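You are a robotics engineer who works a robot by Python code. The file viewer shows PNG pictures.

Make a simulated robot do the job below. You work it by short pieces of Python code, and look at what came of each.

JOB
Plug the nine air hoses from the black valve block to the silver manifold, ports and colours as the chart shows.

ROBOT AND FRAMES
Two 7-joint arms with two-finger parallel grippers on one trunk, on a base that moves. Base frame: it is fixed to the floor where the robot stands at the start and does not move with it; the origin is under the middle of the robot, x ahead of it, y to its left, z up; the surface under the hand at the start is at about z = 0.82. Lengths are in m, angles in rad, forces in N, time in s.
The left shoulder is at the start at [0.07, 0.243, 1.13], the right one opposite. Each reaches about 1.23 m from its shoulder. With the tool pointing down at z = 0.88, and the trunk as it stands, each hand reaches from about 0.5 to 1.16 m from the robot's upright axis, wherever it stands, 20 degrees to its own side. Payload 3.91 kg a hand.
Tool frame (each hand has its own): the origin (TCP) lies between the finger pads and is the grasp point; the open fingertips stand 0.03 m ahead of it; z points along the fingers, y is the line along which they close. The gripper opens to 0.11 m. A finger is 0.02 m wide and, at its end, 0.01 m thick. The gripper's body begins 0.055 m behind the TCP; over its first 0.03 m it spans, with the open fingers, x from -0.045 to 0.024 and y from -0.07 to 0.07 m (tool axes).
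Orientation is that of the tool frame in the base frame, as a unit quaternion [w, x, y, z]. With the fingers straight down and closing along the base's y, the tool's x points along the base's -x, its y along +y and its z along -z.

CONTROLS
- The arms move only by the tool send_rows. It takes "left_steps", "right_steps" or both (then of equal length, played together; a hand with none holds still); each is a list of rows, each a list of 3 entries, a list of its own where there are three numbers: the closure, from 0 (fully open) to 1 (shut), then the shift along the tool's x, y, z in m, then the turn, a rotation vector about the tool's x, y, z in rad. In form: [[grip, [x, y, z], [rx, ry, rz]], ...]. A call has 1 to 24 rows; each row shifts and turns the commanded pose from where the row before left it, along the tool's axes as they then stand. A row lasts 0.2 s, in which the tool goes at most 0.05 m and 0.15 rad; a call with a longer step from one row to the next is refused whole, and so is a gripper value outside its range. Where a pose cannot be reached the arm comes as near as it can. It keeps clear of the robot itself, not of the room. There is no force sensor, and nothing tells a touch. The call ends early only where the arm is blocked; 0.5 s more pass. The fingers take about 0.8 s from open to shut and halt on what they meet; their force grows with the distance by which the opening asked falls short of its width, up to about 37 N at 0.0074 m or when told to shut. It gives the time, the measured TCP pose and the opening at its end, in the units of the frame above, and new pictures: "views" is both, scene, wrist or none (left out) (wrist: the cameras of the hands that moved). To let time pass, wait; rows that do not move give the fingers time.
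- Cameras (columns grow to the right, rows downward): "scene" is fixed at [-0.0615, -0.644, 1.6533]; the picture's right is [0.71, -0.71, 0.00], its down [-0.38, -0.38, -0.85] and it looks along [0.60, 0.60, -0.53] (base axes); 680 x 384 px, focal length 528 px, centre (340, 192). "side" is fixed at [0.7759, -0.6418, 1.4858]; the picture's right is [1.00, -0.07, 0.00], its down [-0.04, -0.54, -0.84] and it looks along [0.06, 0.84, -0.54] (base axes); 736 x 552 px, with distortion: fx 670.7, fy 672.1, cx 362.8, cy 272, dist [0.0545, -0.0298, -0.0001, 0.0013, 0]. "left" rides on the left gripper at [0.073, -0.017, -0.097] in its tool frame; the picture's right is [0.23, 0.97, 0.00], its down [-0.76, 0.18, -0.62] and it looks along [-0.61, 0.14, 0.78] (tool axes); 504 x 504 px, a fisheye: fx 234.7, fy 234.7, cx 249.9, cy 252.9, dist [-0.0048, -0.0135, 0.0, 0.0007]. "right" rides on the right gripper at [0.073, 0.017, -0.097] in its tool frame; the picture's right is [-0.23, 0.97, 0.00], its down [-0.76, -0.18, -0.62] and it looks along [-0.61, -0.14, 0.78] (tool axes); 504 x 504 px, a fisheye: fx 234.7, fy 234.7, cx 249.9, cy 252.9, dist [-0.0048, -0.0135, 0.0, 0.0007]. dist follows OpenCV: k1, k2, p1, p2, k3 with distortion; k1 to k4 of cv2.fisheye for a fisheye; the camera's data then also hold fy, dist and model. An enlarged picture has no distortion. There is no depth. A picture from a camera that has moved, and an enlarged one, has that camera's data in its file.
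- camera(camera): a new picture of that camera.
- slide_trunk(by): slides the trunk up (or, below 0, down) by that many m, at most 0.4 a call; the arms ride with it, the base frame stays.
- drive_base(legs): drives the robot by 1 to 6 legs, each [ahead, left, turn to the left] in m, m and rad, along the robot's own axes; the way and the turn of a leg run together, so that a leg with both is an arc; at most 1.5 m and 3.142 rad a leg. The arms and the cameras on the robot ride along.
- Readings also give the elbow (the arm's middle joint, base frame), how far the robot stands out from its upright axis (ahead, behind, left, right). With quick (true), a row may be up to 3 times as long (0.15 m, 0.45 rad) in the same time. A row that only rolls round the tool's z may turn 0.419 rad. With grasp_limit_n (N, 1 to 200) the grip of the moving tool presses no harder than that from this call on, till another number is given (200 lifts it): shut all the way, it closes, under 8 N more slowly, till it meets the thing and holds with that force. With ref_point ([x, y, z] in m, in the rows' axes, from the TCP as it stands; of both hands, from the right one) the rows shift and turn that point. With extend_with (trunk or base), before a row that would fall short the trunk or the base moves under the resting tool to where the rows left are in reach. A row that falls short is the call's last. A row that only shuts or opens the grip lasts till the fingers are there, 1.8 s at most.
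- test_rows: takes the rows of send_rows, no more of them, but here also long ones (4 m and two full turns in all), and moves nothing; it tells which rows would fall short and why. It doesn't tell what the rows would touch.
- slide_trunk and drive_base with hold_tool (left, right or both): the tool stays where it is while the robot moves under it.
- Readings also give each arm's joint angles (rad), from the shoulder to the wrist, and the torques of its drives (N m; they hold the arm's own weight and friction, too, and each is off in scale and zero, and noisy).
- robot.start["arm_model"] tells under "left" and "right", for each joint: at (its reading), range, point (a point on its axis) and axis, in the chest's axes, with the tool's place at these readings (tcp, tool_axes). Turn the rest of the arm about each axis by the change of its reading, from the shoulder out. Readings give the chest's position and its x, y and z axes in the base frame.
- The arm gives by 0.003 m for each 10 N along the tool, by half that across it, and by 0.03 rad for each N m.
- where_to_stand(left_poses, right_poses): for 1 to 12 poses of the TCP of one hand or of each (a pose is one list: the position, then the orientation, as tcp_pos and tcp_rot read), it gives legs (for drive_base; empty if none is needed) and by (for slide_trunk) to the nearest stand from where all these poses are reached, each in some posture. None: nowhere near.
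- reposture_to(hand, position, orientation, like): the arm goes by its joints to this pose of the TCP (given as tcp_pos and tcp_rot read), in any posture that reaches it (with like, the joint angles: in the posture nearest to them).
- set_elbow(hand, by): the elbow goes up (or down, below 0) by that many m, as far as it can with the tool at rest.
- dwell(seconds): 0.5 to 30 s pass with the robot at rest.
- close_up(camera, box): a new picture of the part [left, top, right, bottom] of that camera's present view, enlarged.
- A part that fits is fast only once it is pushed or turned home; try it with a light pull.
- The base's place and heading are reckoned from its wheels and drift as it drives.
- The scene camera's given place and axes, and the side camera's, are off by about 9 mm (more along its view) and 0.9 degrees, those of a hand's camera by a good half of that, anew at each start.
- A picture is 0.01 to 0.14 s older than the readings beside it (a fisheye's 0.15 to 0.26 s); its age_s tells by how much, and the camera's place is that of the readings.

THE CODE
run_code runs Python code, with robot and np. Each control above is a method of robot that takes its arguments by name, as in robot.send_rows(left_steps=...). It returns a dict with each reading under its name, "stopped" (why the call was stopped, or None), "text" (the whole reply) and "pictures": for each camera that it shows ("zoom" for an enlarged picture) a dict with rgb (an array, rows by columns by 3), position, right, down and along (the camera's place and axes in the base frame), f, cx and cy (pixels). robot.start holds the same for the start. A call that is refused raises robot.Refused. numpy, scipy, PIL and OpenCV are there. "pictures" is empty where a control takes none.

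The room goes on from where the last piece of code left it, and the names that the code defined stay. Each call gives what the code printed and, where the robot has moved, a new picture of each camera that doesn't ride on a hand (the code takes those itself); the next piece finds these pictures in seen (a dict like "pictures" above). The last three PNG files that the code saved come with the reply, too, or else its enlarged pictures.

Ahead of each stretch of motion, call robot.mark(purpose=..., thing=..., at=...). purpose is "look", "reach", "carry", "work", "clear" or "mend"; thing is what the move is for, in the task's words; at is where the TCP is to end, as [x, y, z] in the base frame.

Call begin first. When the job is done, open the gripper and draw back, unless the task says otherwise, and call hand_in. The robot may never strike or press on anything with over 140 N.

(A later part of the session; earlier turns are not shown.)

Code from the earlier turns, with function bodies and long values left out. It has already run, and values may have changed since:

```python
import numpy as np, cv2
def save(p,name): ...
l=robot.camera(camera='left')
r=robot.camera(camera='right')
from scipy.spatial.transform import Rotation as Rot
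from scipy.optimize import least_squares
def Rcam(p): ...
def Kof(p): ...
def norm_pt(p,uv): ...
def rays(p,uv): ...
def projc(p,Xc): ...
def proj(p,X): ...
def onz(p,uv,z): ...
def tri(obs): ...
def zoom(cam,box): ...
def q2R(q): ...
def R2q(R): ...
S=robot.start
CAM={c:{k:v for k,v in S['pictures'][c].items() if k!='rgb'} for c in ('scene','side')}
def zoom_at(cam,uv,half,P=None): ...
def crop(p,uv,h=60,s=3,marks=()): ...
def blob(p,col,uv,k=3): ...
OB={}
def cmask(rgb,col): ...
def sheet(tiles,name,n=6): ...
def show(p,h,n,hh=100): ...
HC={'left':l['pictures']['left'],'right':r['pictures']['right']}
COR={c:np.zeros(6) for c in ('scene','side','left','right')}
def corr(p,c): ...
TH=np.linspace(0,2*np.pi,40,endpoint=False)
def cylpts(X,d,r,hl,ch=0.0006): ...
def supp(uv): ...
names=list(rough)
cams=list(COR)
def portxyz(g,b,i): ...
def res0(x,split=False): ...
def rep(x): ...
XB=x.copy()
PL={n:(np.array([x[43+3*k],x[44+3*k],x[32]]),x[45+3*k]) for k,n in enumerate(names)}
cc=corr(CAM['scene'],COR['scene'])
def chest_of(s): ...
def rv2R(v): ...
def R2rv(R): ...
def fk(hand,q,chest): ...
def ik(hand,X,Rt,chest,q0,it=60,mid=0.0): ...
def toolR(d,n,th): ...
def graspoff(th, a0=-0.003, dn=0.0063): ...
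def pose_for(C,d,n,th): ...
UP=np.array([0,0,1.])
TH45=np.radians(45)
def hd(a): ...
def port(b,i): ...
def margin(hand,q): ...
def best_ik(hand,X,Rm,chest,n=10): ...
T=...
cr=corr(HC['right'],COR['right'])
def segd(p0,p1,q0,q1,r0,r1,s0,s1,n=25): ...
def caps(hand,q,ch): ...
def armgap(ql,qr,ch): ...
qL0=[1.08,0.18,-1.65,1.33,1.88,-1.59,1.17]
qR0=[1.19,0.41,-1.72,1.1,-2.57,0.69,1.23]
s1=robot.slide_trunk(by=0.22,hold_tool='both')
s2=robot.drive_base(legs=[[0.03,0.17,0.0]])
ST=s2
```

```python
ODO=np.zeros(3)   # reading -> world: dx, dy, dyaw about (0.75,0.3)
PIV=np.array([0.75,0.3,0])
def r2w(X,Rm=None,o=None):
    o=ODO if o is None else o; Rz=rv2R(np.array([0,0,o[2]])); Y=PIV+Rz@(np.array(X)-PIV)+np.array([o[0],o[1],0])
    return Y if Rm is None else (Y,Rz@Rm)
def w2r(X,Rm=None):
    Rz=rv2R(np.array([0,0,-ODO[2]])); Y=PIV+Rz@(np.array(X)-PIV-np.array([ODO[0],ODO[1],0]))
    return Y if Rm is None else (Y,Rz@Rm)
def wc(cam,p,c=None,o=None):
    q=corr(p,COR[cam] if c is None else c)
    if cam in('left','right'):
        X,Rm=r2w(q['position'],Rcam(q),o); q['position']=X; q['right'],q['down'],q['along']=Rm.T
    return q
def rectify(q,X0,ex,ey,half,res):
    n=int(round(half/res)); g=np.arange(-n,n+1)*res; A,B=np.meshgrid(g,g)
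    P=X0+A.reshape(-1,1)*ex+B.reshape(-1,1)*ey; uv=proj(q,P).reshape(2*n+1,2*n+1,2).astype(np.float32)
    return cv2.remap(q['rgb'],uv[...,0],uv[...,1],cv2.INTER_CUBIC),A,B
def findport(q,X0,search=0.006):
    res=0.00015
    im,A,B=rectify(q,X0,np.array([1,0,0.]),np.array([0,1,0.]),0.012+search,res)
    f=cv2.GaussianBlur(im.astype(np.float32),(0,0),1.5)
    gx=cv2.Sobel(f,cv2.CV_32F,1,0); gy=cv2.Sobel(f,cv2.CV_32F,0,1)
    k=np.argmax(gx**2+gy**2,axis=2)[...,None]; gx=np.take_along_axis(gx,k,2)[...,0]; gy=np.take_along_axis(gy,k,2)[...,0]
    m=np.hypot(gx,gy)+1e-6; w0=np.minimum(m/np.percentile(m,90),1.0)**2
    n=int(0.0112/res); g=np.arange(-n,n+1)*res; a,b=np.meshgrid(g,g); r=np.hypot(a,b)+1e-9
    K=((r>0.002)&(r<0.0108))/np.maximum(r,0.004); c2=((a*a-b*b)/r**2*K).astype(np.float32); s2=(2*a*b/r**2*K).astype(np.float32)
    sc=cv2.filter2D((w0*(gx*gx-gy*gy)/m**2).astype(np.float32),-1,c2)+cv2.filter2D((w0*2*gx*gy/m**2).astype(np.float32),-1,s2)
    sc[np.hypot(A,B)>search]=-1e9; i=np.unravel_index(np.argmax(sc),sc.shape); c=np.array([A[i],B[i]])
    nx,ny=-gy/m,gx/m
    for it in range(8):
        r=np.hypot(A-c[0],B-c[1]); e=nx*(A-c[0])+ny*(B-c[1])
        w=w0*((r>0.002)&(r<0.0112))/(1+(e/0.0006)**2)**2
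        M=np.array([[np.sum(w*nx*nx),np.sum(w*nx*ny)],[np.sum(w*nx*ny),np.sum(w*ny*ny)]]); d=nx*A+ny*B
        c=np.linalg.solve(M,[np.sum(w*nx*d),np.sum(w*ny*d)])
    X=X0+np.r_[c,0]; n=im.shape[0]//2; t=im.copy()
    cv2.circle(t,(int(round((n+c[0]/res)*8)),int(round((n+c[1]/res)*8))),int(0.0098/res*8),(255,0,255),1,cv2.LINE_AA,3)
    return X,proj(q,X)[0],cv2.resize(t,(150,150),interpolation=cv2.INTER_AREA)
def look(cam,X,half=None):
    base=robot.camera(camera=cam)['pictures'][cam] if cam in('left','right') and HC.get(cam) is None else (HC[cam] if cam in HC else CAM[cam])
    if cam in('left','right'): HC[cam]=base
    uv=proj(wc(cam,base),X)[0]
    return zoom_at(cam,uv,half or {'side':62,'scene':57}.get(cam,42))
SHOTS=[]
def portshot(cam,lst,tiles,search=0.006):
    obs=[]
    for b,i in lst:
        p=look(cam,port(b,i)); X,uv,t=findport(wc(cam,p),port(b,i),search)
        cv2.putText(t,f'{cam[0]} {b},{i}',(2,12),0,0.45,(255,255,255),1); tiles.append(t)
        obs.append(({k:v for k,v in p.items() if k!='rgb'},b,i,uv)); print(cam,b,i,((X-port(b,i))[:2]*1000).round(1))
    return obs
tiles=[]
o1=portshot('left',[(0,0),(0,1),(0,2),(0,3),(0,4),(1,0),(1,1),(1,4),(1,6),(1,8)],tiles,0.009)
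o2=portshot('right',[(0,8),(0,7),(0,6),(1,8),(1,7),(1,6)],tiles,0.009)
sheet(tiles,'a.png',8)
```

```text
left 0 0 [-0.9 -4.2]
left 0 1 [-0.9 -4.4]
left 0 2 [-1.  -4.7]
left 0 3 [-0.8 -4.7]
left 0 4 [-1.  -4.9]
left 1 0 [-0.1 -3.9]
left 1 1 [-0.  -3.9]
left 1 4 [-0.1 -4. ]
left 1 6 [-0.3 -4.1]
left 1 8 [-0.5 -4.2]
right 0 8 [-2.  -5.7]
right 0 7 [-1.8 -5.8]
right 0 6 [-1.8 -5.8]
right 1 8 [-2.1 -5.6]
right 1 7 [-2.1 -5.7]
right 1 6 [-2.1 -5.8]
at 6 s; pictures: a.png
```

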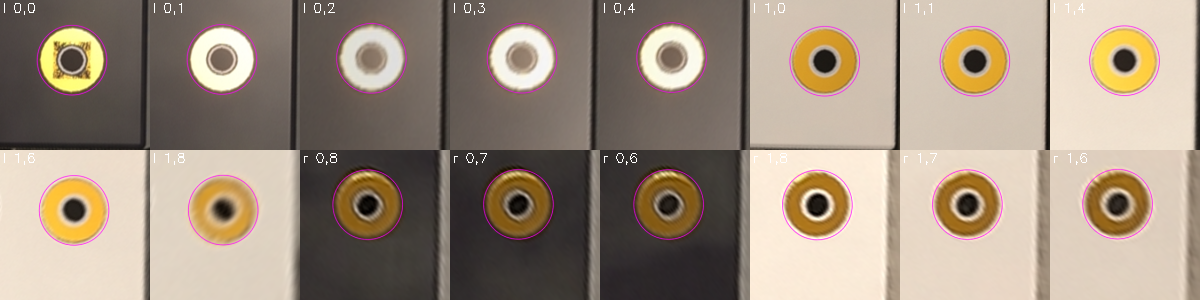

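```python
ODO[:]=[0.001,0.0048,0]
from scipy.interpolate import PchipInterpolator
from scipy.spatial.transform import Slerp
HANDS=('left','right')
THH={'left':np.radians(50),'right':np.radians(45)}; A0={'left':-0.004,'right':-0.003}
def gpose(h,C,d,n,off=None):
    Rm=toolR(d,n,THH[h]); return np.array(C)-Rm@(graspoff(THH[h],A0[h]) if off is None else off),Rm
def meas(h,s=None):
    s=s or ST; return r2w(s[h+'_tcp_pos'],q2R(s[h+'_tcp_rot']))
Rdown=np.diag([-1.,1,-1])
CMD={h:(np.array(ST[h+'_tcp_pos']),q2R(ST[h+'_tcp_rot'])) for h in HANDS}   # reading frame
GRIP={'left':0.0,'right':0.0}
def cur(h): return r2w(*CMD[h])
def gw(w): return float(np.clip(1-w/0.11,0,1))
def ease(t,a=0.15):
    t=np.clip(t,0,1); v=1/(1-a)
    return np.where(t<a,v*t*t/(2*a),np.where(t>1-a,1-v*(1-t)**2/(2*a),v*(t-a/2)))
class Path:
    # pk: [(s,pos)], rk: [(s,R)], gk: [(s,grip)]; the present pose is s=0; ref is a tool-frame point that follows pk
    def __init__(s,h,pk,rk,gk=(),ref=(0,0,0),start=None):
        X,Rm=start or cur(h); s.ref=np.array(ref,float)
        pk=[(0,X+Rm@s.ref)]+list(pk); rk=[(0,Rm)]+list(rk); gk=[(0,GRIP[h])]+list(gk)
        for k in (pk,rk,gk):
            if k[-1][0]<1: k.append((1,k[-1][1]))
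        s.p=PchipInterpolator([a for a,_ in pk],np.array([b for _,b in pk])); s.r=Slerp([a for a,_ in rk],Rot.from_matrix([b for _,b in rk])); s.g=gk
    def at(s,u):
        Rm=s.r(float(np.clip(u,0,1))).as_matrix(); return s.p(u)-Rm@s.ref,Rm,float(np.interp(u,[a for a,_ in s.g],[b for _,b in s.g]))
def sample(paths,nmin=2,vmax=0.047,wmax=0.145,a=0.15):
    for n in range(nmin,120):
        U=ease(np.arange(n+1)/n,a); out={h:[p.at(u) for u in U] for h,p in paths.items()}
        if all(np.linalg.norm(b[0]-a_[0])<=vmax and np.linalg.norm(R2rv(a_[1].T@b[1]))<=wmax for o in out.values() for a_,b in zip(o,o[1:])): return {h:o[1:] for h,o in out.items()}
def torows(h,seq,start=None):
    X,Rm=start or CMD[h]; rows=[]
    for Xw,Rw,g in seq:
        Y,Ry=w2r(Xw,Rw); rows.append([float(g),[float(v) for v in Rm.T@(Y-X)],[float(v) for v in R2rv(Rm.T@Ry)]]); X,Rm=Y,Ry
    return rows,(X,Rm)
def check(tr,every=2,verbose=True):
    ch=chest_of(ST); q={h:np.array(ST[h+'_joint angles']) for h in HANDS}; n=len(next(iter(tr.values()))); gm=(9,);mm={h:9 for h in HANDS}
    for i in range(n):
        for h in tr:
            q[h],e=ik(h,*w2r(tr[h][i][0],tr[h][i][1]),ch,q[h]); mm[h]=min(mm[h],margin(h,q[h]))
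            if e>2e-3: print('ik short',h,i,round(e,3))
        if i%every==0 or i==n-1: gm=min(gm,armgap(q['left'],q['right'],ch)+(i,))
    print('rows',n,'gap',np.round(gm,3),'margins',{h:round(float(v),2) for h,v in mm.items()},{h:q[h].round(2).tolist() for h in tr})
def test(tr):
    n=len(next(iter(tr.values()))); k=1 if n<=24 else int(np.ceil(n/24)); idx=sorted(set(list(range(k-1,n,k))+[n-1]))[-24:]
    r=robot.test_rows(**{h+'_steps':torows(h,[s[i] for i in idx])[0] for h,s in tr.items()}); print(r['text']); return r
LOG=[]
def run(tr,quiet=False,**kw):
    global ST
    n=len(next(iter(tr.values()))); k=int(np.ceil(n/24)); cuts=[round(i*n/k) for i in range(k+1)]
    for a,b in zip(cuts,cuts[1:]):
        rr={h:torows(h,s[a:b]) for h,s in tr.items()}
        ST=robot.send_rows(**{h+'_steps':v[0] for h,v in rr.items()},**kw)
        for h,v in rr.items(): CMD[h]=v[1]; GRIP[h]=v[0][-1][0]
        HC['left']=HC['right']=None
        if ST['stopped']: print('STOPPED',ST['text']); break
    LOG.append((ST['time'],{h:(CMD[h],ST[h+'_tcp_pos'],ST[h+'_tcp_rot']) for h in HANDS}))
    if not quiet: status()
    return not ST['stopped']
def status():
    for h in HANDS:
        X,Rm=meas(h); Xc,Rc=cur(h)
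        print(f"t={ST['time']}",h,'tcp',X.round(4),'d(mm)',((X-Xc)*1000).round(1),'drot',R2rv(Rm@Rc.T).round(3),'w',ST[h+'_width'],'q',np.round(ST[h+'_joint angles'],2).tolist())
def pickpose(h,n,back=0.0,up=0.0):
    C,a=PL[n]; return gpose(h,C-back*hd(a)+up*UP,hd(a),UP)
XL,RL=pickpose('left','R1n',0.01,0.035); XR,RR_=pickpose('right','R1f',0.01,0.035)
Rmid=rv2R(np.array([0,0,-np.pi/2]))@Rdown; Rmid=rv2R(np.array([0,-0.39,0]))@Rmid
tr=sample({'left':Path('left',[(0.6,[0.63,0.25,0.99]),(0.85,XL+[0,0.015,0.05]),(1,XL)],[(0.9,RL)],[(0.7,gw(0.027))]),
 'right':Path('right',[(0.75,XR+[-0.05,-0.02,0.10]),(1,XR)],[(0.5,Rmid),(1,RR_)],[(0.7,gw(0.027))])},wmax=0.149,a=0.08)
check(tr); test(tr); print(XL,XR)
```

```text
rows 24 gap [ 0.007  3.     2.    22.   ] margins {'left': 0.06, 'right': 0.0} {'left': [0.83, 0.26, -1.21, 1.59, 1.54, -1.9, 1.35], 'right': [0.8, 0.34, -0.92, 1.33, -2.86, 1.05, 0.78]}
every row is in reach
[0.612  0.077  0.8861] [1.0226 0.0921 0.885 ]
at 6 s; pictures: scene, side
```

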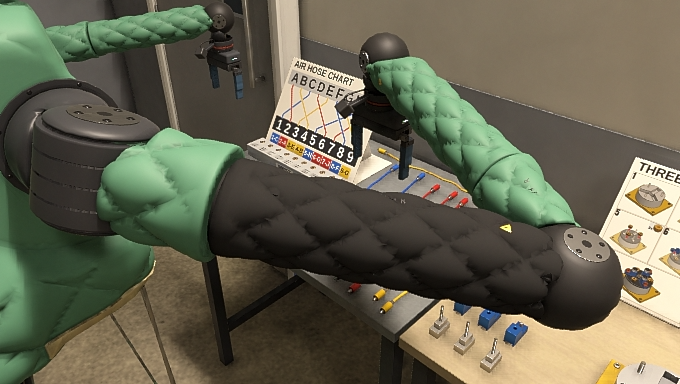

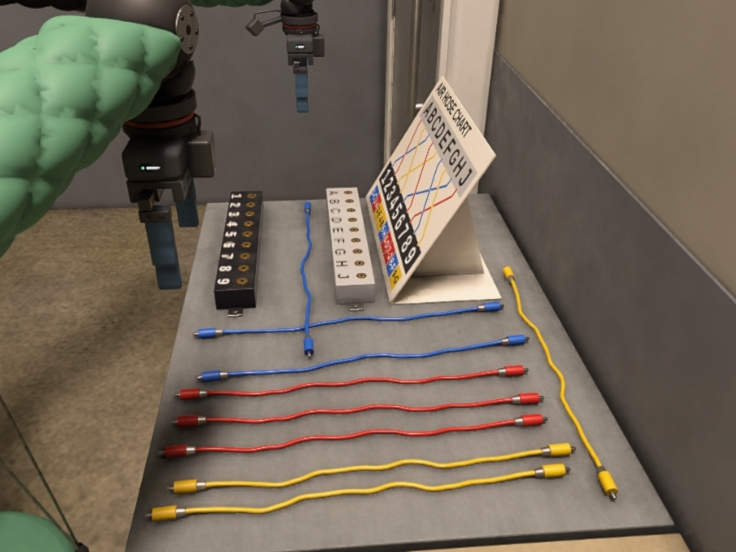

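```python
XL,RL=pickpose('left','R1n',-0.02,0.04); XR,RR_=pickpose('right','R1f',0.0,0.035)
tr=sample({'left':Path('left',[(0.6,[0.59,0.28,0.99]),(0.85,XL+[-0.01,0.03,0.04]),(1,XL)],[(1,RL)],[(0.7,gw(0.027))]),
 'right':Path('right',[(0.75,XR+[-0.04,-0.02,0.10]),(1,XR)],[(0.5,Rmid),(1,RR_)],[(0.7,gw(0.027))])},wmax=0.149,a=0.08)
check(tr); test(tr)
robot.mark(purpose='reach',thing='both plugs of the red air hose for 2-A',at=[float(v) for v in XL])
run(tr)
print(ST['left_elbow'],ST['right_elbow'],armgap(np.array(ST['left_joint angles']),np.array(ST['right_joint angles']),chest_of(ST)))
def hands(name='hands.png'):
    for h in HANDS: HC[h]=robot.camera(camera=h)['pictures'][h]
    save(np.hstack([HC['left']['rgb'],HC['right']['rgb']]),name)
hands()
```

```text
rows 24 gap [ 0.028  2.     2.    23.   ] margins {'left': 0.09, 'right': 0.0} {'left': [0.81, 0.28, -1.21, 1.66, 1.55, -1.89, 1.4], 'right': [0.81, 0.32, -0.91, 1.29, -2.86, 1.04, 0.75]}
every row is in reach
t=11.9 left tcp [0.5807 0.0742 0.8935] d(mm) [-1.3 -1.6  2.4] drot [0.007 0.002 0.001] w 0.0266 q [0.96, 0.33, -1.39, 1.7, 1.67, -1.74, 1.42]
t=11.9 right tcp [1.0316 0.0928 0.8854] d(mm) [-1.   0.2  0.4] drot [ 0.005 -0.003  0.006] w 0.027 q [0.83, 0.35, -0.96, 1.34, -2.85, 1.04, 0.8]
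[0.5324, 0.549, 1.052] [0.4927, -0.2346, 1.0176] (np.float64(0.03351107023835792), 2, 2)
at 12 s; pictures: scene, side, hands.png
```

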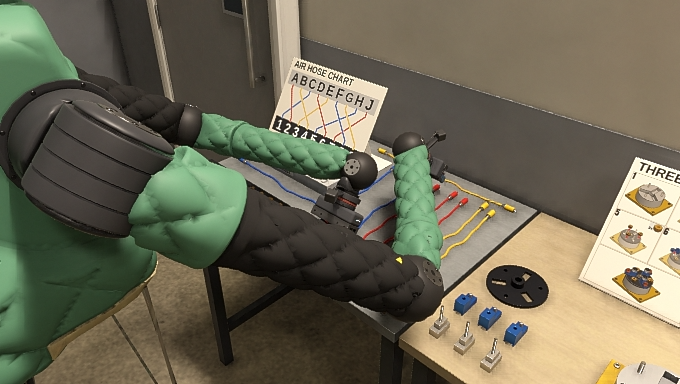

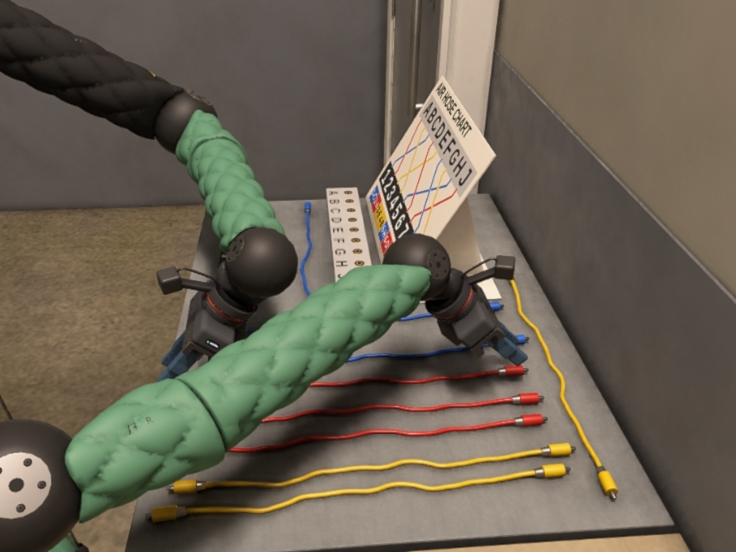

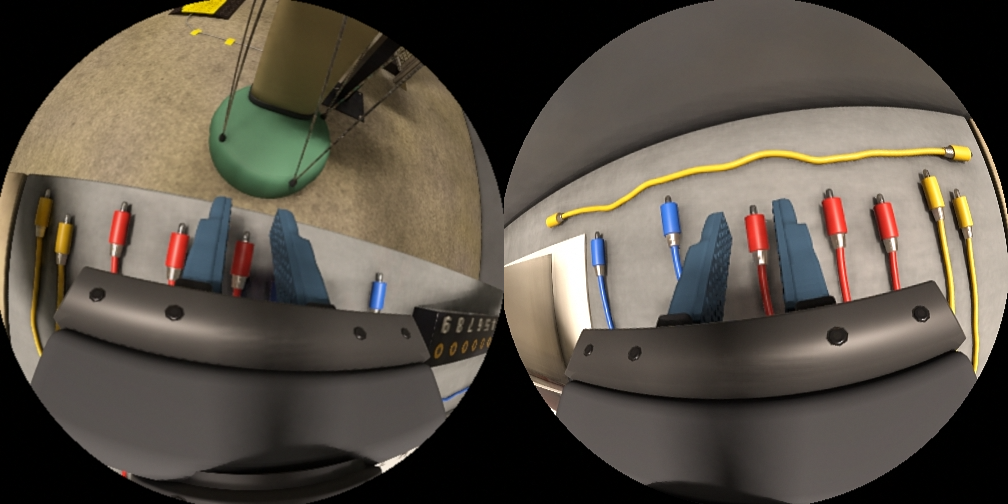

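```python
def strip(p): return {k:v for k,v in p.items() if k!='rgb'}
def plugshot(cam,ns,tiles,half=42):
    obs=[]
    for n in ns:
        C,a=PL[n]; p=look(cam,C,half); q=wc(cam,p); pr=proj(q,cylpts(C,hd(a),0.0073,0.013)); u=pr.mean(0)
        h=blob(p,n[0],u,k=5)
        im=p['rgb'].copy(); cv2.polylines(im,[np.round(h).astype(np.int32)],True,(255,0,255),1); cv2.polylines(im,[cv2.convexHull(np.round(pr).astype(np.int32))],True,(0,255,0),1)
        hh=int(max(60,np.ptp(pr,axis=0).max()*0.8)); t=cv2.resize(crop({'rgb':im},u,hh,1),(200,200),interpolation=cv2.INTER_AREA); cv2.putText(t,cam[0]+n,(2,190),0,0.5,(255,255,255),1); tiles.append(t)
        obs.append((strip(p),n,h))
    return obs
tiles=[]
o3=plugshot('left',['R1n','R2n','R3n','Y1n','Y2n','B2n'],tiles)
o4=plugshot('right',['R1f','R2f','R3f','Y1f','Y2f','B3f','B2f','Y3m','Y3p'],tiles)
sheet(tiles,'a.png',5)
tiles=[]; o3p=portshot('left',[(0,8),(0,7),(0,6)],tiles); sheet(tiles,'b.png',3)
```

```text
left 0 8 [-0.5  8. ]
left 0 7 [-0.4  8.8]
left 0 6 [-0.3  9.1]
at 12 s; pictures: a.png, b.png
```

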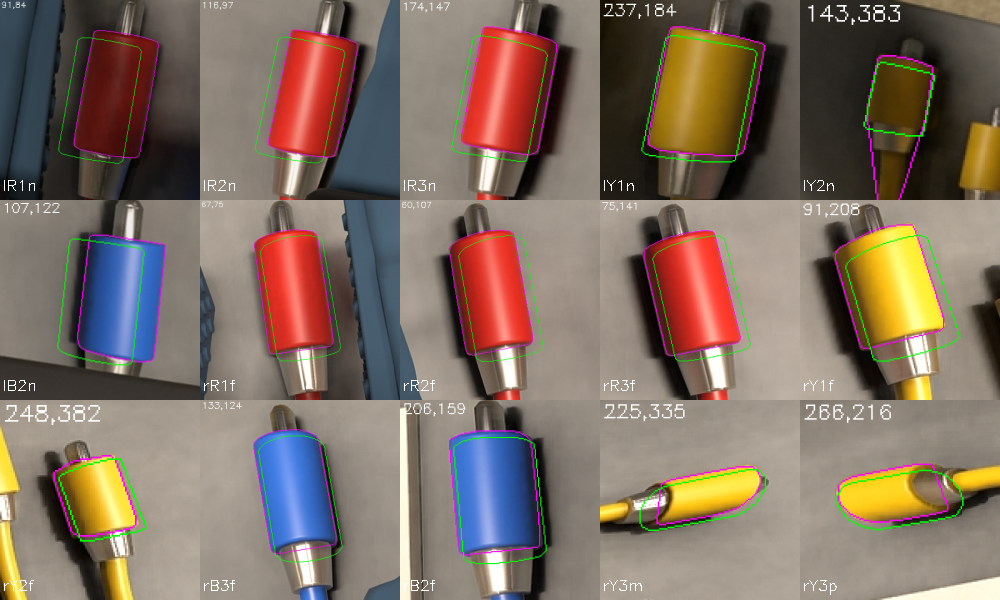

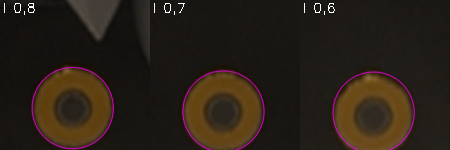

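```python
def tcpshot(h,s=None):
    s=s or ST; return (np.array(s[h+'_tcp_pos']),q2R(s[h+'_tcp_rot']))
SHOTS=[dict(cam='left',ports=o1,plugs=[],tcp=tcpshot('left',s2)),dict(cam='right',ports=o2,plugs=[],tcp=tcpshot('right',s2)),
       dict(cam='left',ports=o3p,plugs=[o for o in o3 if o[1]!='Y2n'],tcp=tcpshot('left')),dict(cam='right',ports=[],plugs=o4,tcp=tcpshot('right'))]
def shift(q,d):   # world-frame error of a shot: rotation about the camera, then shift
    q=dict(q); Rm=rv2R(d[:3])@Rcam(q); q['position']=q['position']+d[3:]; q['right'],q['down'],q['along']=Rm.T; return q
OB={k:(strip(p),h) for k,(p,h) in OB.items()}
N0=len(XB)
def res1(y,split=False,sr=0.003,st=0.002):
    x=y[:N0]; o=y[N0:N0+3]; D=y[N0+3:].reshape(-1,6)
    C={c:x[6*i:6*i+6] for i,c in enumerate(cams)}; g=x[24:32]; zp,rr,hl=x[32:35]
    R=[res0(x)]
    for sh,d in zip(SHOTS,D):
        r_=[]
        for p,b,i,uv in sh['ports']: r_+=list((proj(shift(wc(sh['cam'],p,C[sh['cam']],o),d),portxyz(g,b,i))[0]-uv)/1.0)
        for p,n,h in sh['plugs']:
            k=43+3*names.index(n); r_+=list((supp(proj(shift(wc(sh['cam'],p,C[sh['cam']],o),d),cylpts(np.array([x[k],x[k+1],zp]),hd(x[k+2]),rr,hl)))-supp(h))/4.0)
        R.append(np.array(r_))
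    R.append((D/np.array([sr]*3+[st]*3)).ravel()); R.append(o/0.01)
    return R if split else np.concatenate(R)
y0=np.r_[XB,ODO,np.zeros(6*len(SHOTS))]
sol=least_squares(res1,y0,method='lm',x_scale='jac',max_nfev=2000); y=sol.x
rep(y[:N0]); print('odo',y[N0:N0+3]); print(y[N0+3:].reshape(-1,6)); print([np.sqrt(np.mean(a**2)).round(2) for a in res1(y,True)])
for sh in SHOTS:
    p=(sh['ports'] or sh['plugs'])[0][0]; t,Rm=sh['tcp']; print(sh['cam'],Rm.T@(p['position']-t))
```

```text
scene [-0.0124 -0.0031  0.0029 -0.0067 -0.0031  0.0095]
side [ 0.005   0.0064 -0.0026 -0.0052  0.004   0.0071]
left [ 0.0086  0.0061  0.0027 -0.0033  0.0027  0.0037]
right [ 0.001  -0.0028  0.002   0.0022 -0.0026  0.0105]
ports [0.6391 0.6306 0.0139 0.839  0.6332 0.0134 0.04   0.8598]
plug [0.8282 0.0072 0.0131] finger [0.0009 0.0097] [-0.0004  0.0002  0.0004  0.0007 -0.0002  0.0001]
B2n [0.5938 0.2137] 184.5
B2f [1.0558 0.253 ] 5.4
B3n [0.6115 0.1116] 187.1
B3f [1.0725 0.1637] 6.2
R1n [0.5867 0.076 ] 182.4
R1f [1.0501 0.0932] 2.3
R2n [0.5914 0.0246] 181.5
R2f [1.0551 0.035 ] 1.1
R3n [ 0.5843 -0.0277] 183.0
R3f [ 1.0475 -0.0055] 2.5
Y1n [ 0.604 -0.084] 183.5
Y1f [ 1.066  -0.0583] 3.5
Y2n [ 0.5867 -0.1198] 183.7
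Y2f [ 1.0492 -0.0904] 3.8
B1p [0.7532 0.6335] 89.5
B1m [0.7516 0.1688] -86.9
Y3p [1.1102 0.3521] 88.9
Y3m [ 1.1078 -0.1135] -89.8
[np.float64(0.36), np.float64(0.66), np.float64(0.5), np.float64(0.35), np.float64(0.82)]
odo [0.0014 0.0033 0.0001]
[[-0.0005 -0.001  -0.001  -0.0009  0.0007 -0.0013]
 [ 0.0012 -0.0001  0.0001  0.0003  0.001   0.0005]
 [ 0.0001 -0.0005  0.0007  0.0015 -0.0012 -0.0026]
 [ 0.0015  0.0044 -0.0007 -0.0009 -0.0004  0.0001]]
[np.float64(0.64), np.float64(0.3), np.float64(0.11), np.float64(0.17), np.float64(0.63), np.float64(0.54), np.float64(0.21)]
left [ 0.0728 -0.0166 -0.0983]
right [ 0.0744  0.0171 -0.0963]
left [ 0.0764 -0.0157 -0.0975]
right [ 0.0715  0.0181 -0.0978]
at 12 s; pictures: none, as the robot has not moved
```

```python
XB=y[:N0].copy(); ODO[:]=y[N0:N0+3]; G=XB[24:32].copy()
for i,c in enumerate(cams): COR[c]=XB[6*i:6*i+6].copy()
PL={n:(np.array([XB[43+3*k],XB[44+3*k],XB[32]]),XB[45+3*k]) for k,n in enumerate(names)}
PR,PH=XB[33],XB[34]
MOUNT={}
for h,p0,dT in (('left',l['pictures']['left'],XB[37:40]),('right',r['pictures']['right'],XB[40:43])):
    q=corr(p0,COR[h]); Rm=q2R(S[h+'_tcp_rot']); MOUNT[h]=(Rm.T@(q['position']-np.array(S[h+'_tcp_pos'])-dT),Rm.T@Rcam(q)); print(h,MOUNT[h][0])
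def camat(h,p,pose):
    X,Rm=pose; q=dict(p); q['position']=X+Rm@MOUNT[h][0]; q['right'],q['down'],q['along']=(Rm@MOUNT[h][1]).T; return q
def pert(pose,d): return pose[0]+d[3:],rv2R(d[:3])@pose[1]
def resect(h,ports=(),plugs=(),sr=0.006,st=0.003):
    P0=cur(h)
    def f(d):
        r_=list(d/np.array([sr]*3+[st]*3))
        for p,b,i,uv in ports: r_+=list((proj(camat(h,p,pert(P0,d)),port(b,i))[0]-uv)/1.0)
        for p,n,hh in plugs: r_+=list((supp(proj(camat(h,p,pert(P0,d)),cylpts(PL[n][0],hd(PL[n][1]),PR,PH)))-supp(hh))/4.0)
        return np.array(r_)
    s=least_squares(f,np.zeros(6),x_scale=0.001,loss='soft_l1'); d=s.x
    print(h,'true-cmd: rot',d[:3].round(4),'mm',(d[3:]*1000).round(1),'rms',np.sqrt(np.mean(s.fun[6:]**2)).round(2)); return d
ERR={}
ERR['left']=resect('left',SHOTS[2]['ports'],SHOTS[2]['plugs']); ERR['right']=resect('right',[],SHOTS[3]['plugs'])
status()
```

```text
left [ 0.0687 -0.0182 -0.0963]
right [ 0.068   0.0177 -0.0884]
left true-cmd: rot [0.0062 0.0009 0.0014] mm [-2.  -2.8  1.4] rms 0.17
right true-cmd: rot [0.0059 0.0051 0.0054] mm [-2.9 -1.6 -0.5] rms 0.62
t=11.9 left tcp [0.5811 0.0727 0.8935] d(mm) [-1.3 -1.6  2.4] drot [0.007 0.002 0.001] w 0.0266 q [0.96, 0.33, -1.39, 1.7, 1.67, -1.74, 1.42]
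t=11.9 right tcp [1.032  0.0913 0.8854] d(mm) [-1.   0.2  0.4] drot [ 0.005 -0.003  0.006] w 0.027 q [0.83, 0.35, -0.96, 1.34, -2.85, 1.04, 0.8]
at 12 s; pictures: none, as the robot has not moved
```

```python
def resect(h,ports=(),plugs=(),verbose=True):
    P0=cur(h); Pm=meas(h); dm=np.r_[R2rv(Pm[1]@P0[1].T),Pm[0]-P0[0]]
    def f(d):
        r_=list(d/np.array([0.005]*3+[0.003]*3))+list((d-dm)/np.array([0.002]*3+[0.0015]*3))
        for p,b,i,uv in ports: r_+=list((proj(camat(h,p,pert(P0,d)),port(b,i))[0]-uv)/1.5)
        for p,n,hh in plugs: r_+=list((supp(proj(camat(h,p,pert(P0,d)),cylpts(PL[n][0],hd(PL[n][1]),PR,PH)))-supp(hh))/7.0)
        return np.array(r_)
    s=least_squares(f,np.zeros(6),x_scale=0.001,loss='soft_l1'); d=s.x
    if verbose: print(h,'true-cmd: rot',d[:3].round(4),'mm',(d[3:]*1000).round(1),'rms',np.sqrt(np.mean(s.fun[12:]**2)).round(2))
    return d
def adopt(h,d): CMD[h]=w2r(*pert(cur(h),d))
adopt('left',resect('left',SHOTS[2]['ports'],SHOTS[2]['plugs'])); adopt('right',resect('right',[],SHOTS[3]['plugs']))
def descend(h,n,lift=0.0):
    X,Rm=pickpose(h,n,0,lift); X0=cur(h)[0]
    return Path(h,[(0.55,X+np.r_[(X0-X)[:2]*0.1,0.018]),(1,X)],[(0.55,Rm)])
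tr=sample({'left':descend('left','R1n'),'right':descend('right','R1f')},nmin=5,a=0.3)
check(tr,1); test(tr)
```

```text
left true-cmd: rot [0.0061 0.0022 0.0012] mm [-1.9 -2.7  1.5] rms 0.1
right true-cmd: rot [ 0.0053 -0.0018  0.0055] mm [-3.2 -1.5 -0.8] rms 0.37
rows 5 gap [0.016 2.    2.    4.   ] margins {'left': 0.27, 'right': 0.0} {'left': [0.93, 0.31, -1.41, 1.58, 1.64, -1.72, 1.31], 'right': [0.84, 0.33, -1.02, 1.25, -2.86, 0.98, 0.86]}
every row is in reach
at 12 s; pictures: scene, side
```

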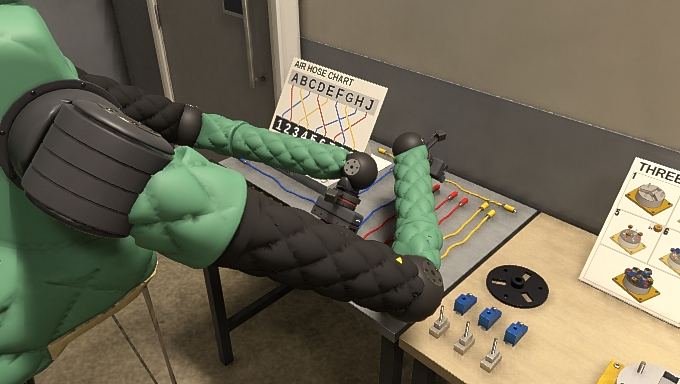

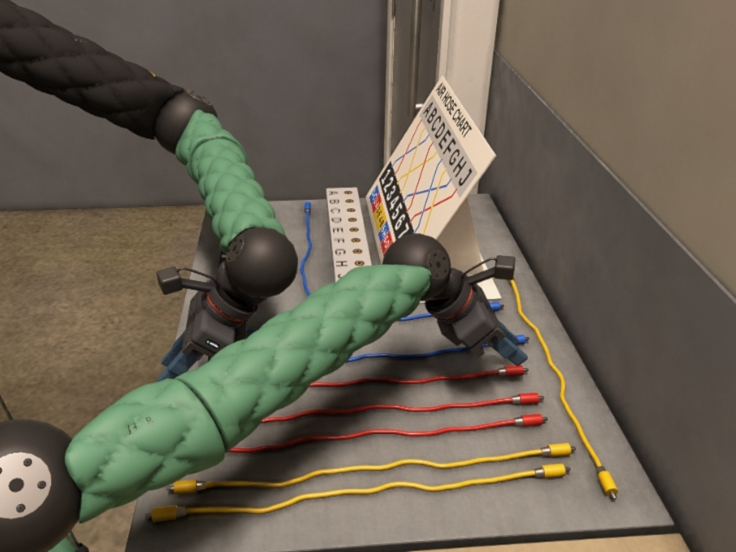

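```python
robot.mark(purpose='reach',thing='both plugs of the red air hose for 2-A',at=[float(v) for v in tr['left'][-1][0]])
run(tr)
def plugmodel(C,d):
    a=np.cross(d,[0.3,0.5,0.81]); a/=np.linalg.norm(a); b=np.cross(d,a); c=np.outer(np.cos(TH),a)+np.outer(np.sin(TH),b)
    return cylpts(C,d,PR,PH), np.vstack([C+d*s+c*r for s,r in ((PH,0.0027),(PH+PINL-0.0025,0.0027),(PH+PINL-0.001,0.0021),(PH+PINL,0.0008))])
PINL=0.009
def drawplug(im,q,C,d,col=(0,255,0)):
    for P in plugmodel(C,d): cv2.polylines(im,[cv2.convexHull(np.round(proj(q,P)*8).astype(np.int32))],True,col,1,cv2.LINE_AA,3)
def nomoff(h): return graspoff(THH[h],A0[h]),np.array([np.sin(THH[h]),0,np.cos(THH[h])])
def gripview(h,half=42):
    c,d=nomoff(h); X,Rm=cur(h); p=look(h,X+Rm@(c+0.004*d),half); return p,camat(h,p,(X,Rm))
ims=[]
for h in HANDS:
    p,q=gripview(h); c,d=nomoff(h); X,Rm=cur(h); im=(255*(p['rgb']/255.)**0.7).astype(np.uint8); drawplug(im,q,X+Rm@c,Rm@d); ims.append(im)
save(np.hstack(ims),'a.png')
save(zoom('side',[455,320,580,414]),'b.png')
```

```text
t=13.3 left tcp [0.602  0.078  0.8514] d(mm) [-0.3  1.3  0.1] drot [-0.    -0.002 -0.001] w 0.0266 q [0.94, 0.32, -1.41, 1.61, 1.63, -1.72, 1.33]
t=13.3 right tcp [1.0343 0.0933 0.8524] d(mm) [1.4 0.8 2.2] drot [-0.002  0.001 -0.004] w 0.027 q [0.85, 0.35, -1.04, 1.28, -2.86, 1.0, 0.88]
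at 13 s; pictures: scene, side, a.png, b.png
```

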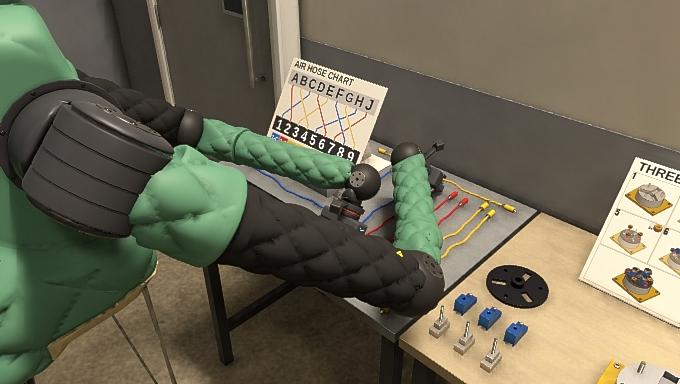

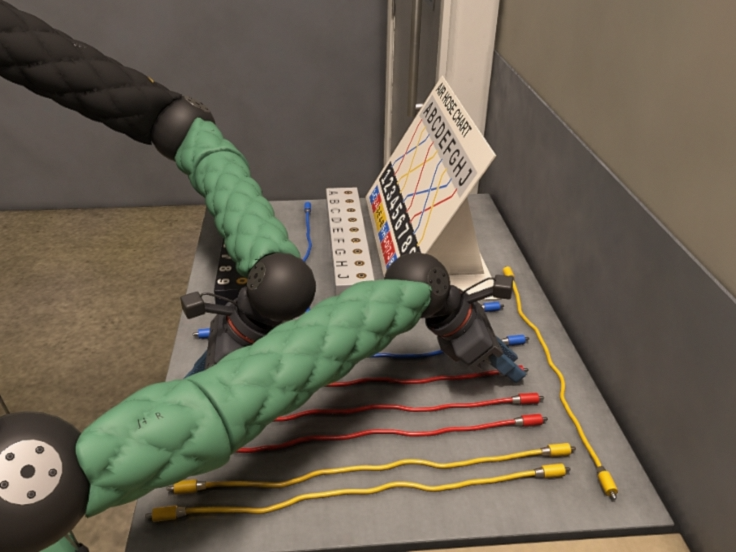

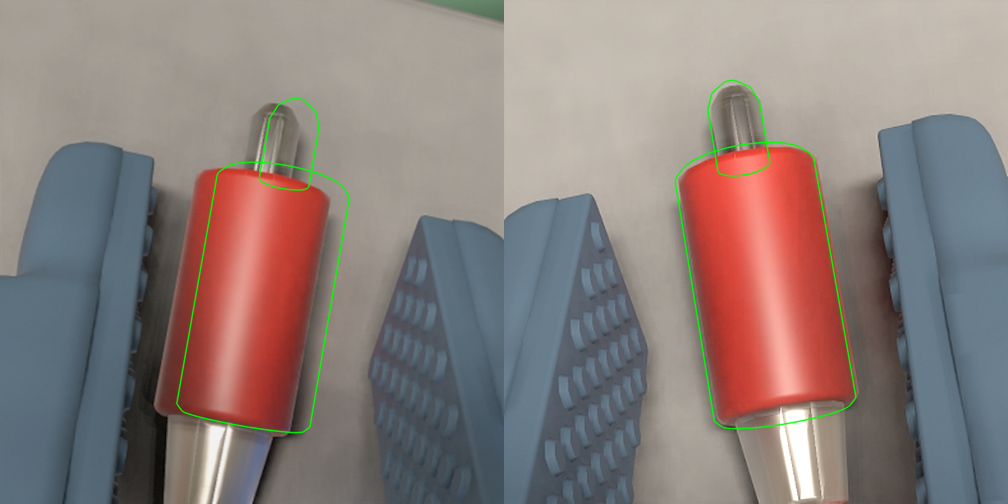

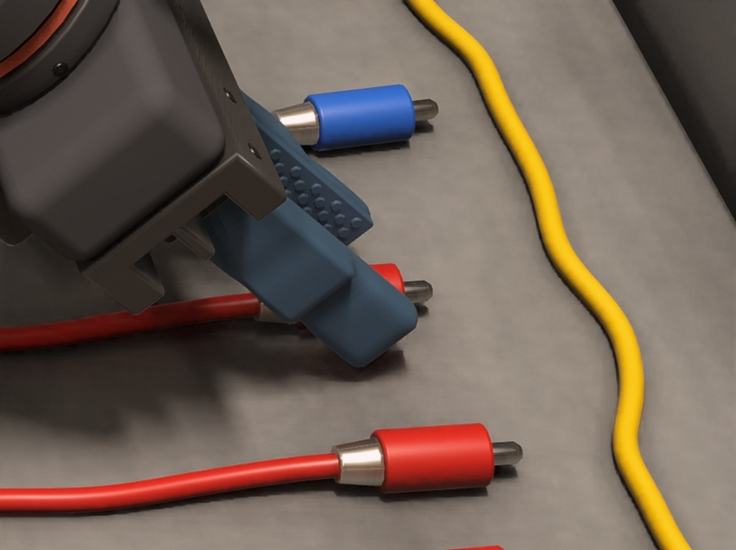

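```python
tiles=[]
o5=plugshot('left',['R1n','R3n','Y1n','B2n'],tiles); o6=plugshot('right',['R1f','R2f','R3f','Y1f','B3f','B2f'],tiles); sheet(tiles,'a.png',5)
dl=resect('left',[],o5); dr=resect('right',[],o6)
p=zoom('side',[455,320,580,414]); q=wc('side',p); im=p['rgb'].copy()
X,Rm=pert(cur('right'),dr)
for yy in (0.0135+0.01,-0.0135-0.0009):
    P=np.array([[-.01,yy,0],[-.01,yy,.03],[.01,yy,.03],[.01,yy,0]])@Rm.T+X
    cv2.polylines(im,[np.round(proj(q,P)).astype(np.int32)],False,(0,255,0),1); print(P[1])
save(im,'b.png')
X,Rm=pert(cur('left'),dl); print(X+Rm@np.array([-.01,0,.03]))
```

```text
left true-cmd: rot [ 0.0008 -0.0018 -0.0001] mm [-0.5  2.   1.7] rms 0.21
right true-cmd: rot [-0.0014  0.0012 -0.0045] mm [-0.8  0.   3.4] rms 0.18
[1.0471 0.0695 0.8253]
[1.0458 0.1074 0.8252]
[0.5902 0.0781 0.8236]
at 13 s; pictures: a.png, b.png
```

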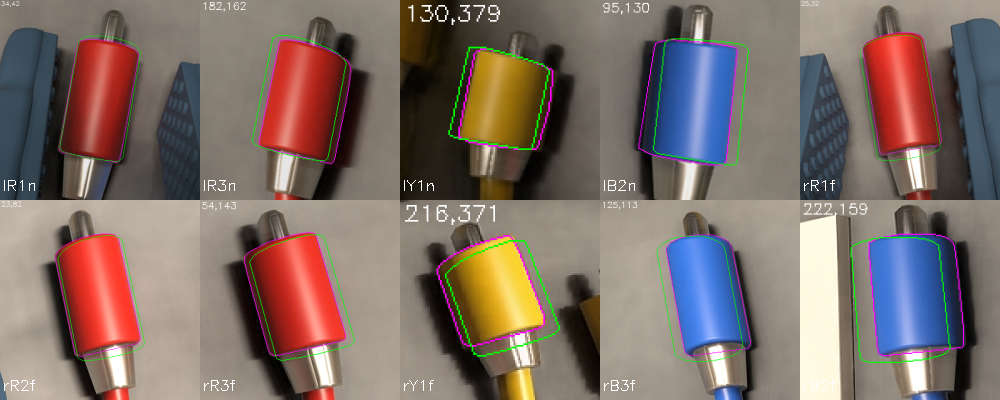

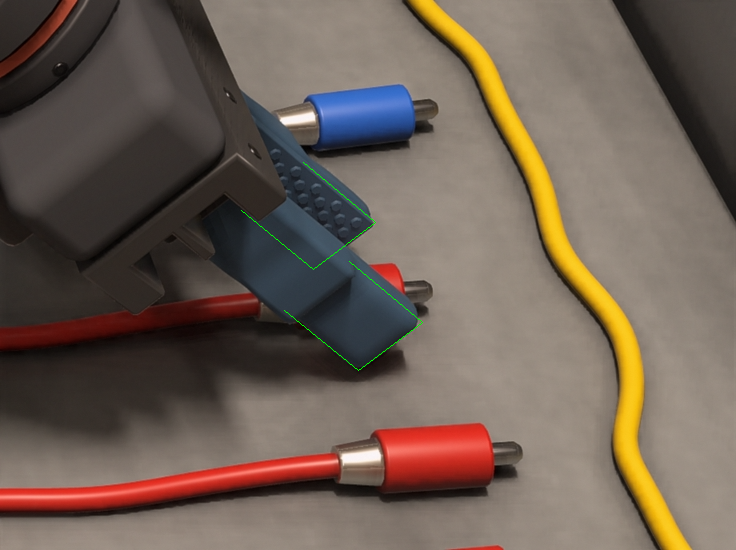

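```python
adopt('left',dl); adopt('right',dr)
tr={h:[(*pickpose(h,n),GRIP[h]),(*pickpose(h,n),GRIP[h]),(*pickpose(h,n),1.0)] for h,n in (('left','R1n'),('right','R1f'))}
run(tr)
ims=[]
for h in HANDS:
    p,q=gripview(h); c,d=nomoff(h); X,Rm=cur(h); im=(255*(p['rgb']/255.)**0.7).astype(np.uint8); drawplug(im,q,X+Rm@c,Rm@d); ims.append(im)
save(np.hstack(ims),'a.png')
tiles=[]
o5=plugshot('left',['R3n','Y1n','B2n'],tiles); o6=plugshot('right',['R2f','R3f','Y1f','B3f','B2f'],tiles)
dl=resect('left',[],o5); dr=resect('right',[],o6)
save(zoom('side',[455,320,580,414]),'b.png')
```

```text
t=14.7 left tcp [0.6038 0.0758 0.8491] d(mm) [ 1.5 -0.9 -2.2] drot [-0.003  0.009 -0.002] w 0.0132 q [0.93, 0.31, -1.41, 1.6, 1.64, -1.72, 1.32]
t=14.7 right tcp [1.0345 0.0932 0.8497] d(mm) [ 1.6  0.7 -0.5] drot [-0.002  0.006  0.001] w 0.0132 q [0.85, 0.35, -1.04, 1.27, -2.85, 0.99, 0.87]
left true-cmd: rot [-0.0021  0.0079 -0.0012] mm [ 0.1 -0.8 -1.2] rms 0.13
right true-cmd: rot [-0.0014  0.0053  0.0019] mm [ 0.3  0.4 -0.1] rms 0.18
at 15 s; pictures: scene, side, a.png, b.png
```

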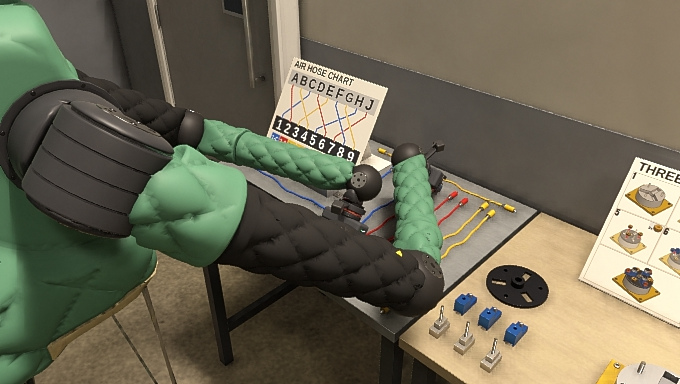

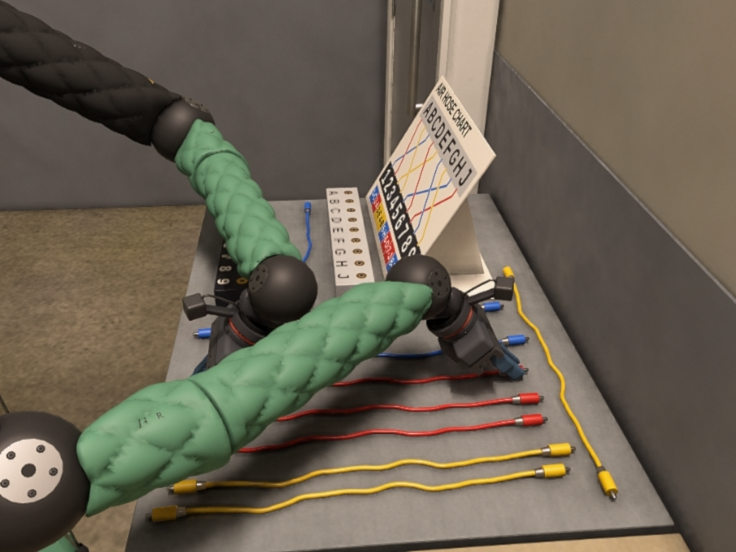

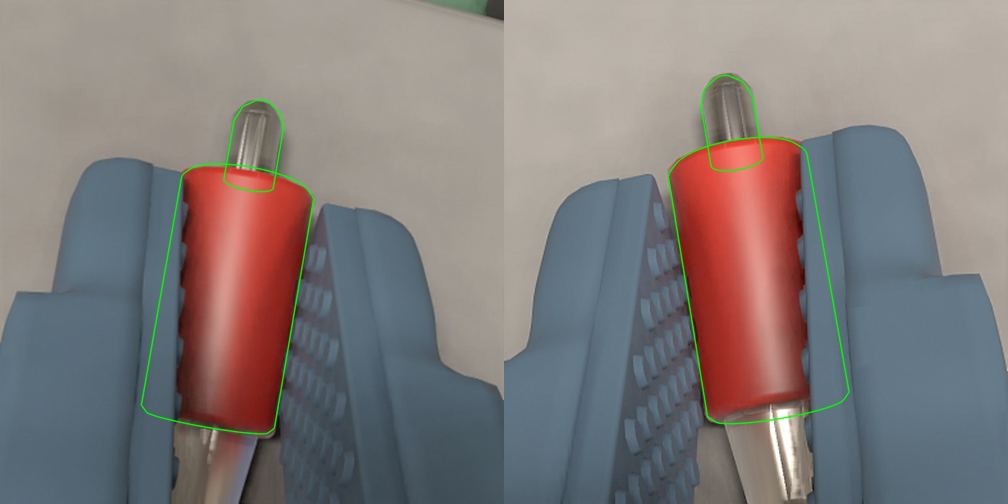

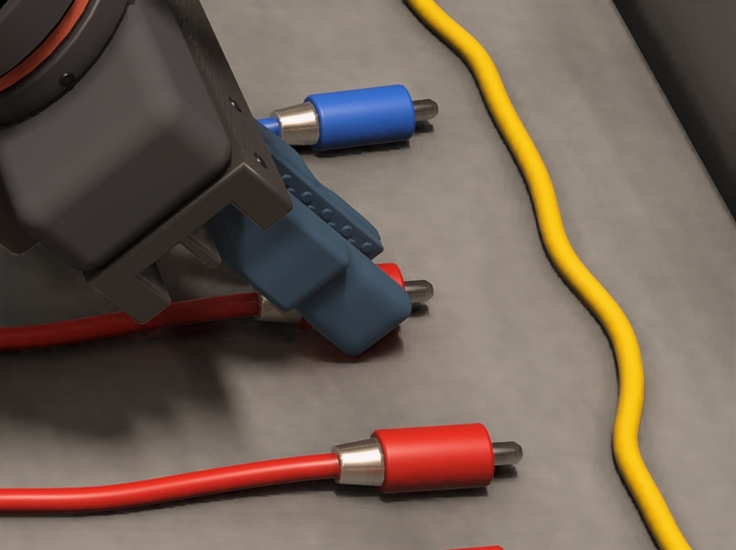

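```python
OFF={h:nomoff(h) for h in HANDS}     # plug centre and axis in the tool frame
SIDE={'left':np.array([-1.,0,0]),'right':np.array([0,-1.,0])}
def inspose(h,P,gap,n=None):
    # pose that puts the held plug upright with its shoulder 'gap' above the port P
    c,d=OFF[h]; R0=toolR(-UP,SIDE[h] if n is None else n,THH[h]); dw=R0@d; ax=np.cross(dw,-UP)
    Rm=rv2R(ax/max(np.linalg.norm(ax),1e-9)*np.arcsin(min(1,np.linalg.norm(ax))))@R0
    return np.array(P)+(PH+gap)*UP-Rm@c,Rm
def plugnow(h):
    X,Rm=cur(h); return X+Rm@OFF[h][0]
def carry(iv,im,zc=0.98,hover=0.02):
    Pv,Pm=port(0,iv),port(1,im); L0,R0=plugnow('left'),plugnow('right')
    Le,Re=Pv+(PH+hover)*UP,Pm+(PH+hover)*UP
    ym=max(0.2,L0[1]+0.08)
    pl=Path('left',[(0.14,L0+[0.0,0.002,0.04]),(0.5,[0.615,L0[1]+0.35*(Le[1]-L0[1]),zc]),(0.84,[Le[0],Le[1]-0.025,Le[2]+0.7*(zc-Le[2])]),(1,Le)],[(0.04,cur('left')[1]),(0.62,inspose('left',Pv,hover)[1])],ref=OFF['left'][0])
    pr=Path('right',[(0.14,R0+[-0.02,0.0,0.04]),(0.5,[0.875,R0[1]+0.3*(Re[1]-R0[1]),zc]),(0.84,[Re[0],Re[1]-0.025,Re[2]+0.7*(zc-Re[2])]),(1,Re)],[(0.04,cur('right')[1]),(0.75,inspose('right',Pm,hover)[1])],ref=OFF['right'][0])
    return sample({'left':pl,'right':pr},a=0.08,wmax=0.149,vmax=0.049)
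tr=carry(1,0); check(tr,1); test(tr)
for i in range(0,len(tr['left']),3):
    a=tr['left'][i][0]+tr['left'][i][1]@OFF['left'][0]; b=tr['right'][i][0]+tr['right'][i][1]@OFF['right'][0]; print(i,a,b,np.linalg.norm(a-b).round(3),(tr['right'][i][1]@OFF['right'][1]).round(2))
```

```text
rows 30 gap [0.018 3.    2.    1.   ] margins {'left': 0.07, 'right': 0.0} {'left': [1.02, 1.4, -1.75, 2.25, -0.04, -0.84, 1.63], 'right': [0.73, -0.4, -0.59, 0.91, -2.4, 1.22, 2.21]}
every row is in reach
0 [0.5867 0.076  0.8303] [1.0496 0.0932 0.8303] 0.463 [ 1.    0.04 -0.  ]
3 [0.5867 0.0771 0.8569] [1.0373 0.0932 0.8569] 0.451 [ 0.99 -0.06 -0.11]
6 [0.5887 0.0897 0.8927] [1.0075 0.1023 0.8927] 0.419 [ 0.93 -0.21 -0.32]
9 [0.5973 0.1385 0.937 ] [0.9518 0.1452 0.937 ] 0.355 [ 0.8  -0.29 -0.53]
12 [0.6085 0.2079 0.9717] [0.8968 0.209  0.9717] 0.288 [ 0.62 -0.31 -0.72]
15 [0.618  0.2836 0.9797] [0.869  0.2837 0.9797] 0.251 [ 0.41 -0.27 -0.87]
18 [0.6282 0.3988 0.9747] [0.8529 0.4142 0.9747] 0.225 [ 0.2  -0.16 -0.97]
21 [0.6369 0.5145 0.9648] [0.842  0.5498 0.9648] 0.208 [ 0.  0. -1.]
24 [0.6396 0.571  0.9496] [0.839  0.6137 0.9496] 0.204 [ 0.  0. -1.]
27 [0.6396 0.5894 0.9075] [0.839  0.6321 0.9075] 0.204 [ 0.  0. -1.]
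at 15 s; pictures: scene, side
```

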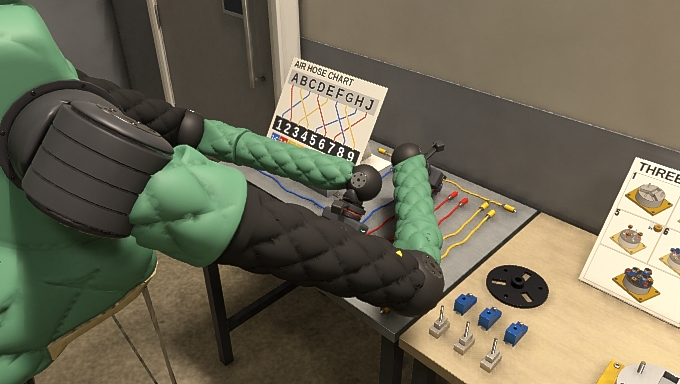

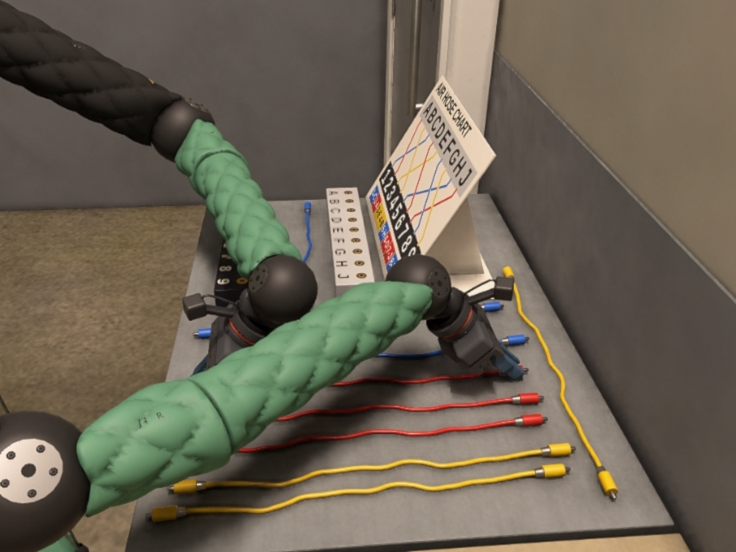

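```python
robot.mark(purpose='carry',thing='red air hose to valve port 2 and manifold port A',at=[float(v) for v in tr['left'][-1][0]])
run({h:s[:16] for h,s in tr.items()}); print(ST['left_elbow'],ST['right_elbow']); hands()
```

```text
t=19.3 left tcp [0.6006 0.2822 0.9961] d(mm) [ 1.6 -1.5 -4. ] drot [-0.003  0.003 -0.003] w 0.0132 q [1.13, 0.81, -1.61, 2.41, 0.45, -1.58, 1.61]
t=19.3 right tcp [0.8697 0.2711 1.0014] d(mm) [ 1.6  1.9 -2. ] drot [-0.003  0.003 -0.002] w 0.0132 q [0.73, 0.07, -0.6, 1.52, -2.37, 1.7, 1.86]
[0.4593, 0.7777, 1.1762] [0.484, -0.0933, 0.9642]
at 19 s; pictures: scene, side, hands.png
```

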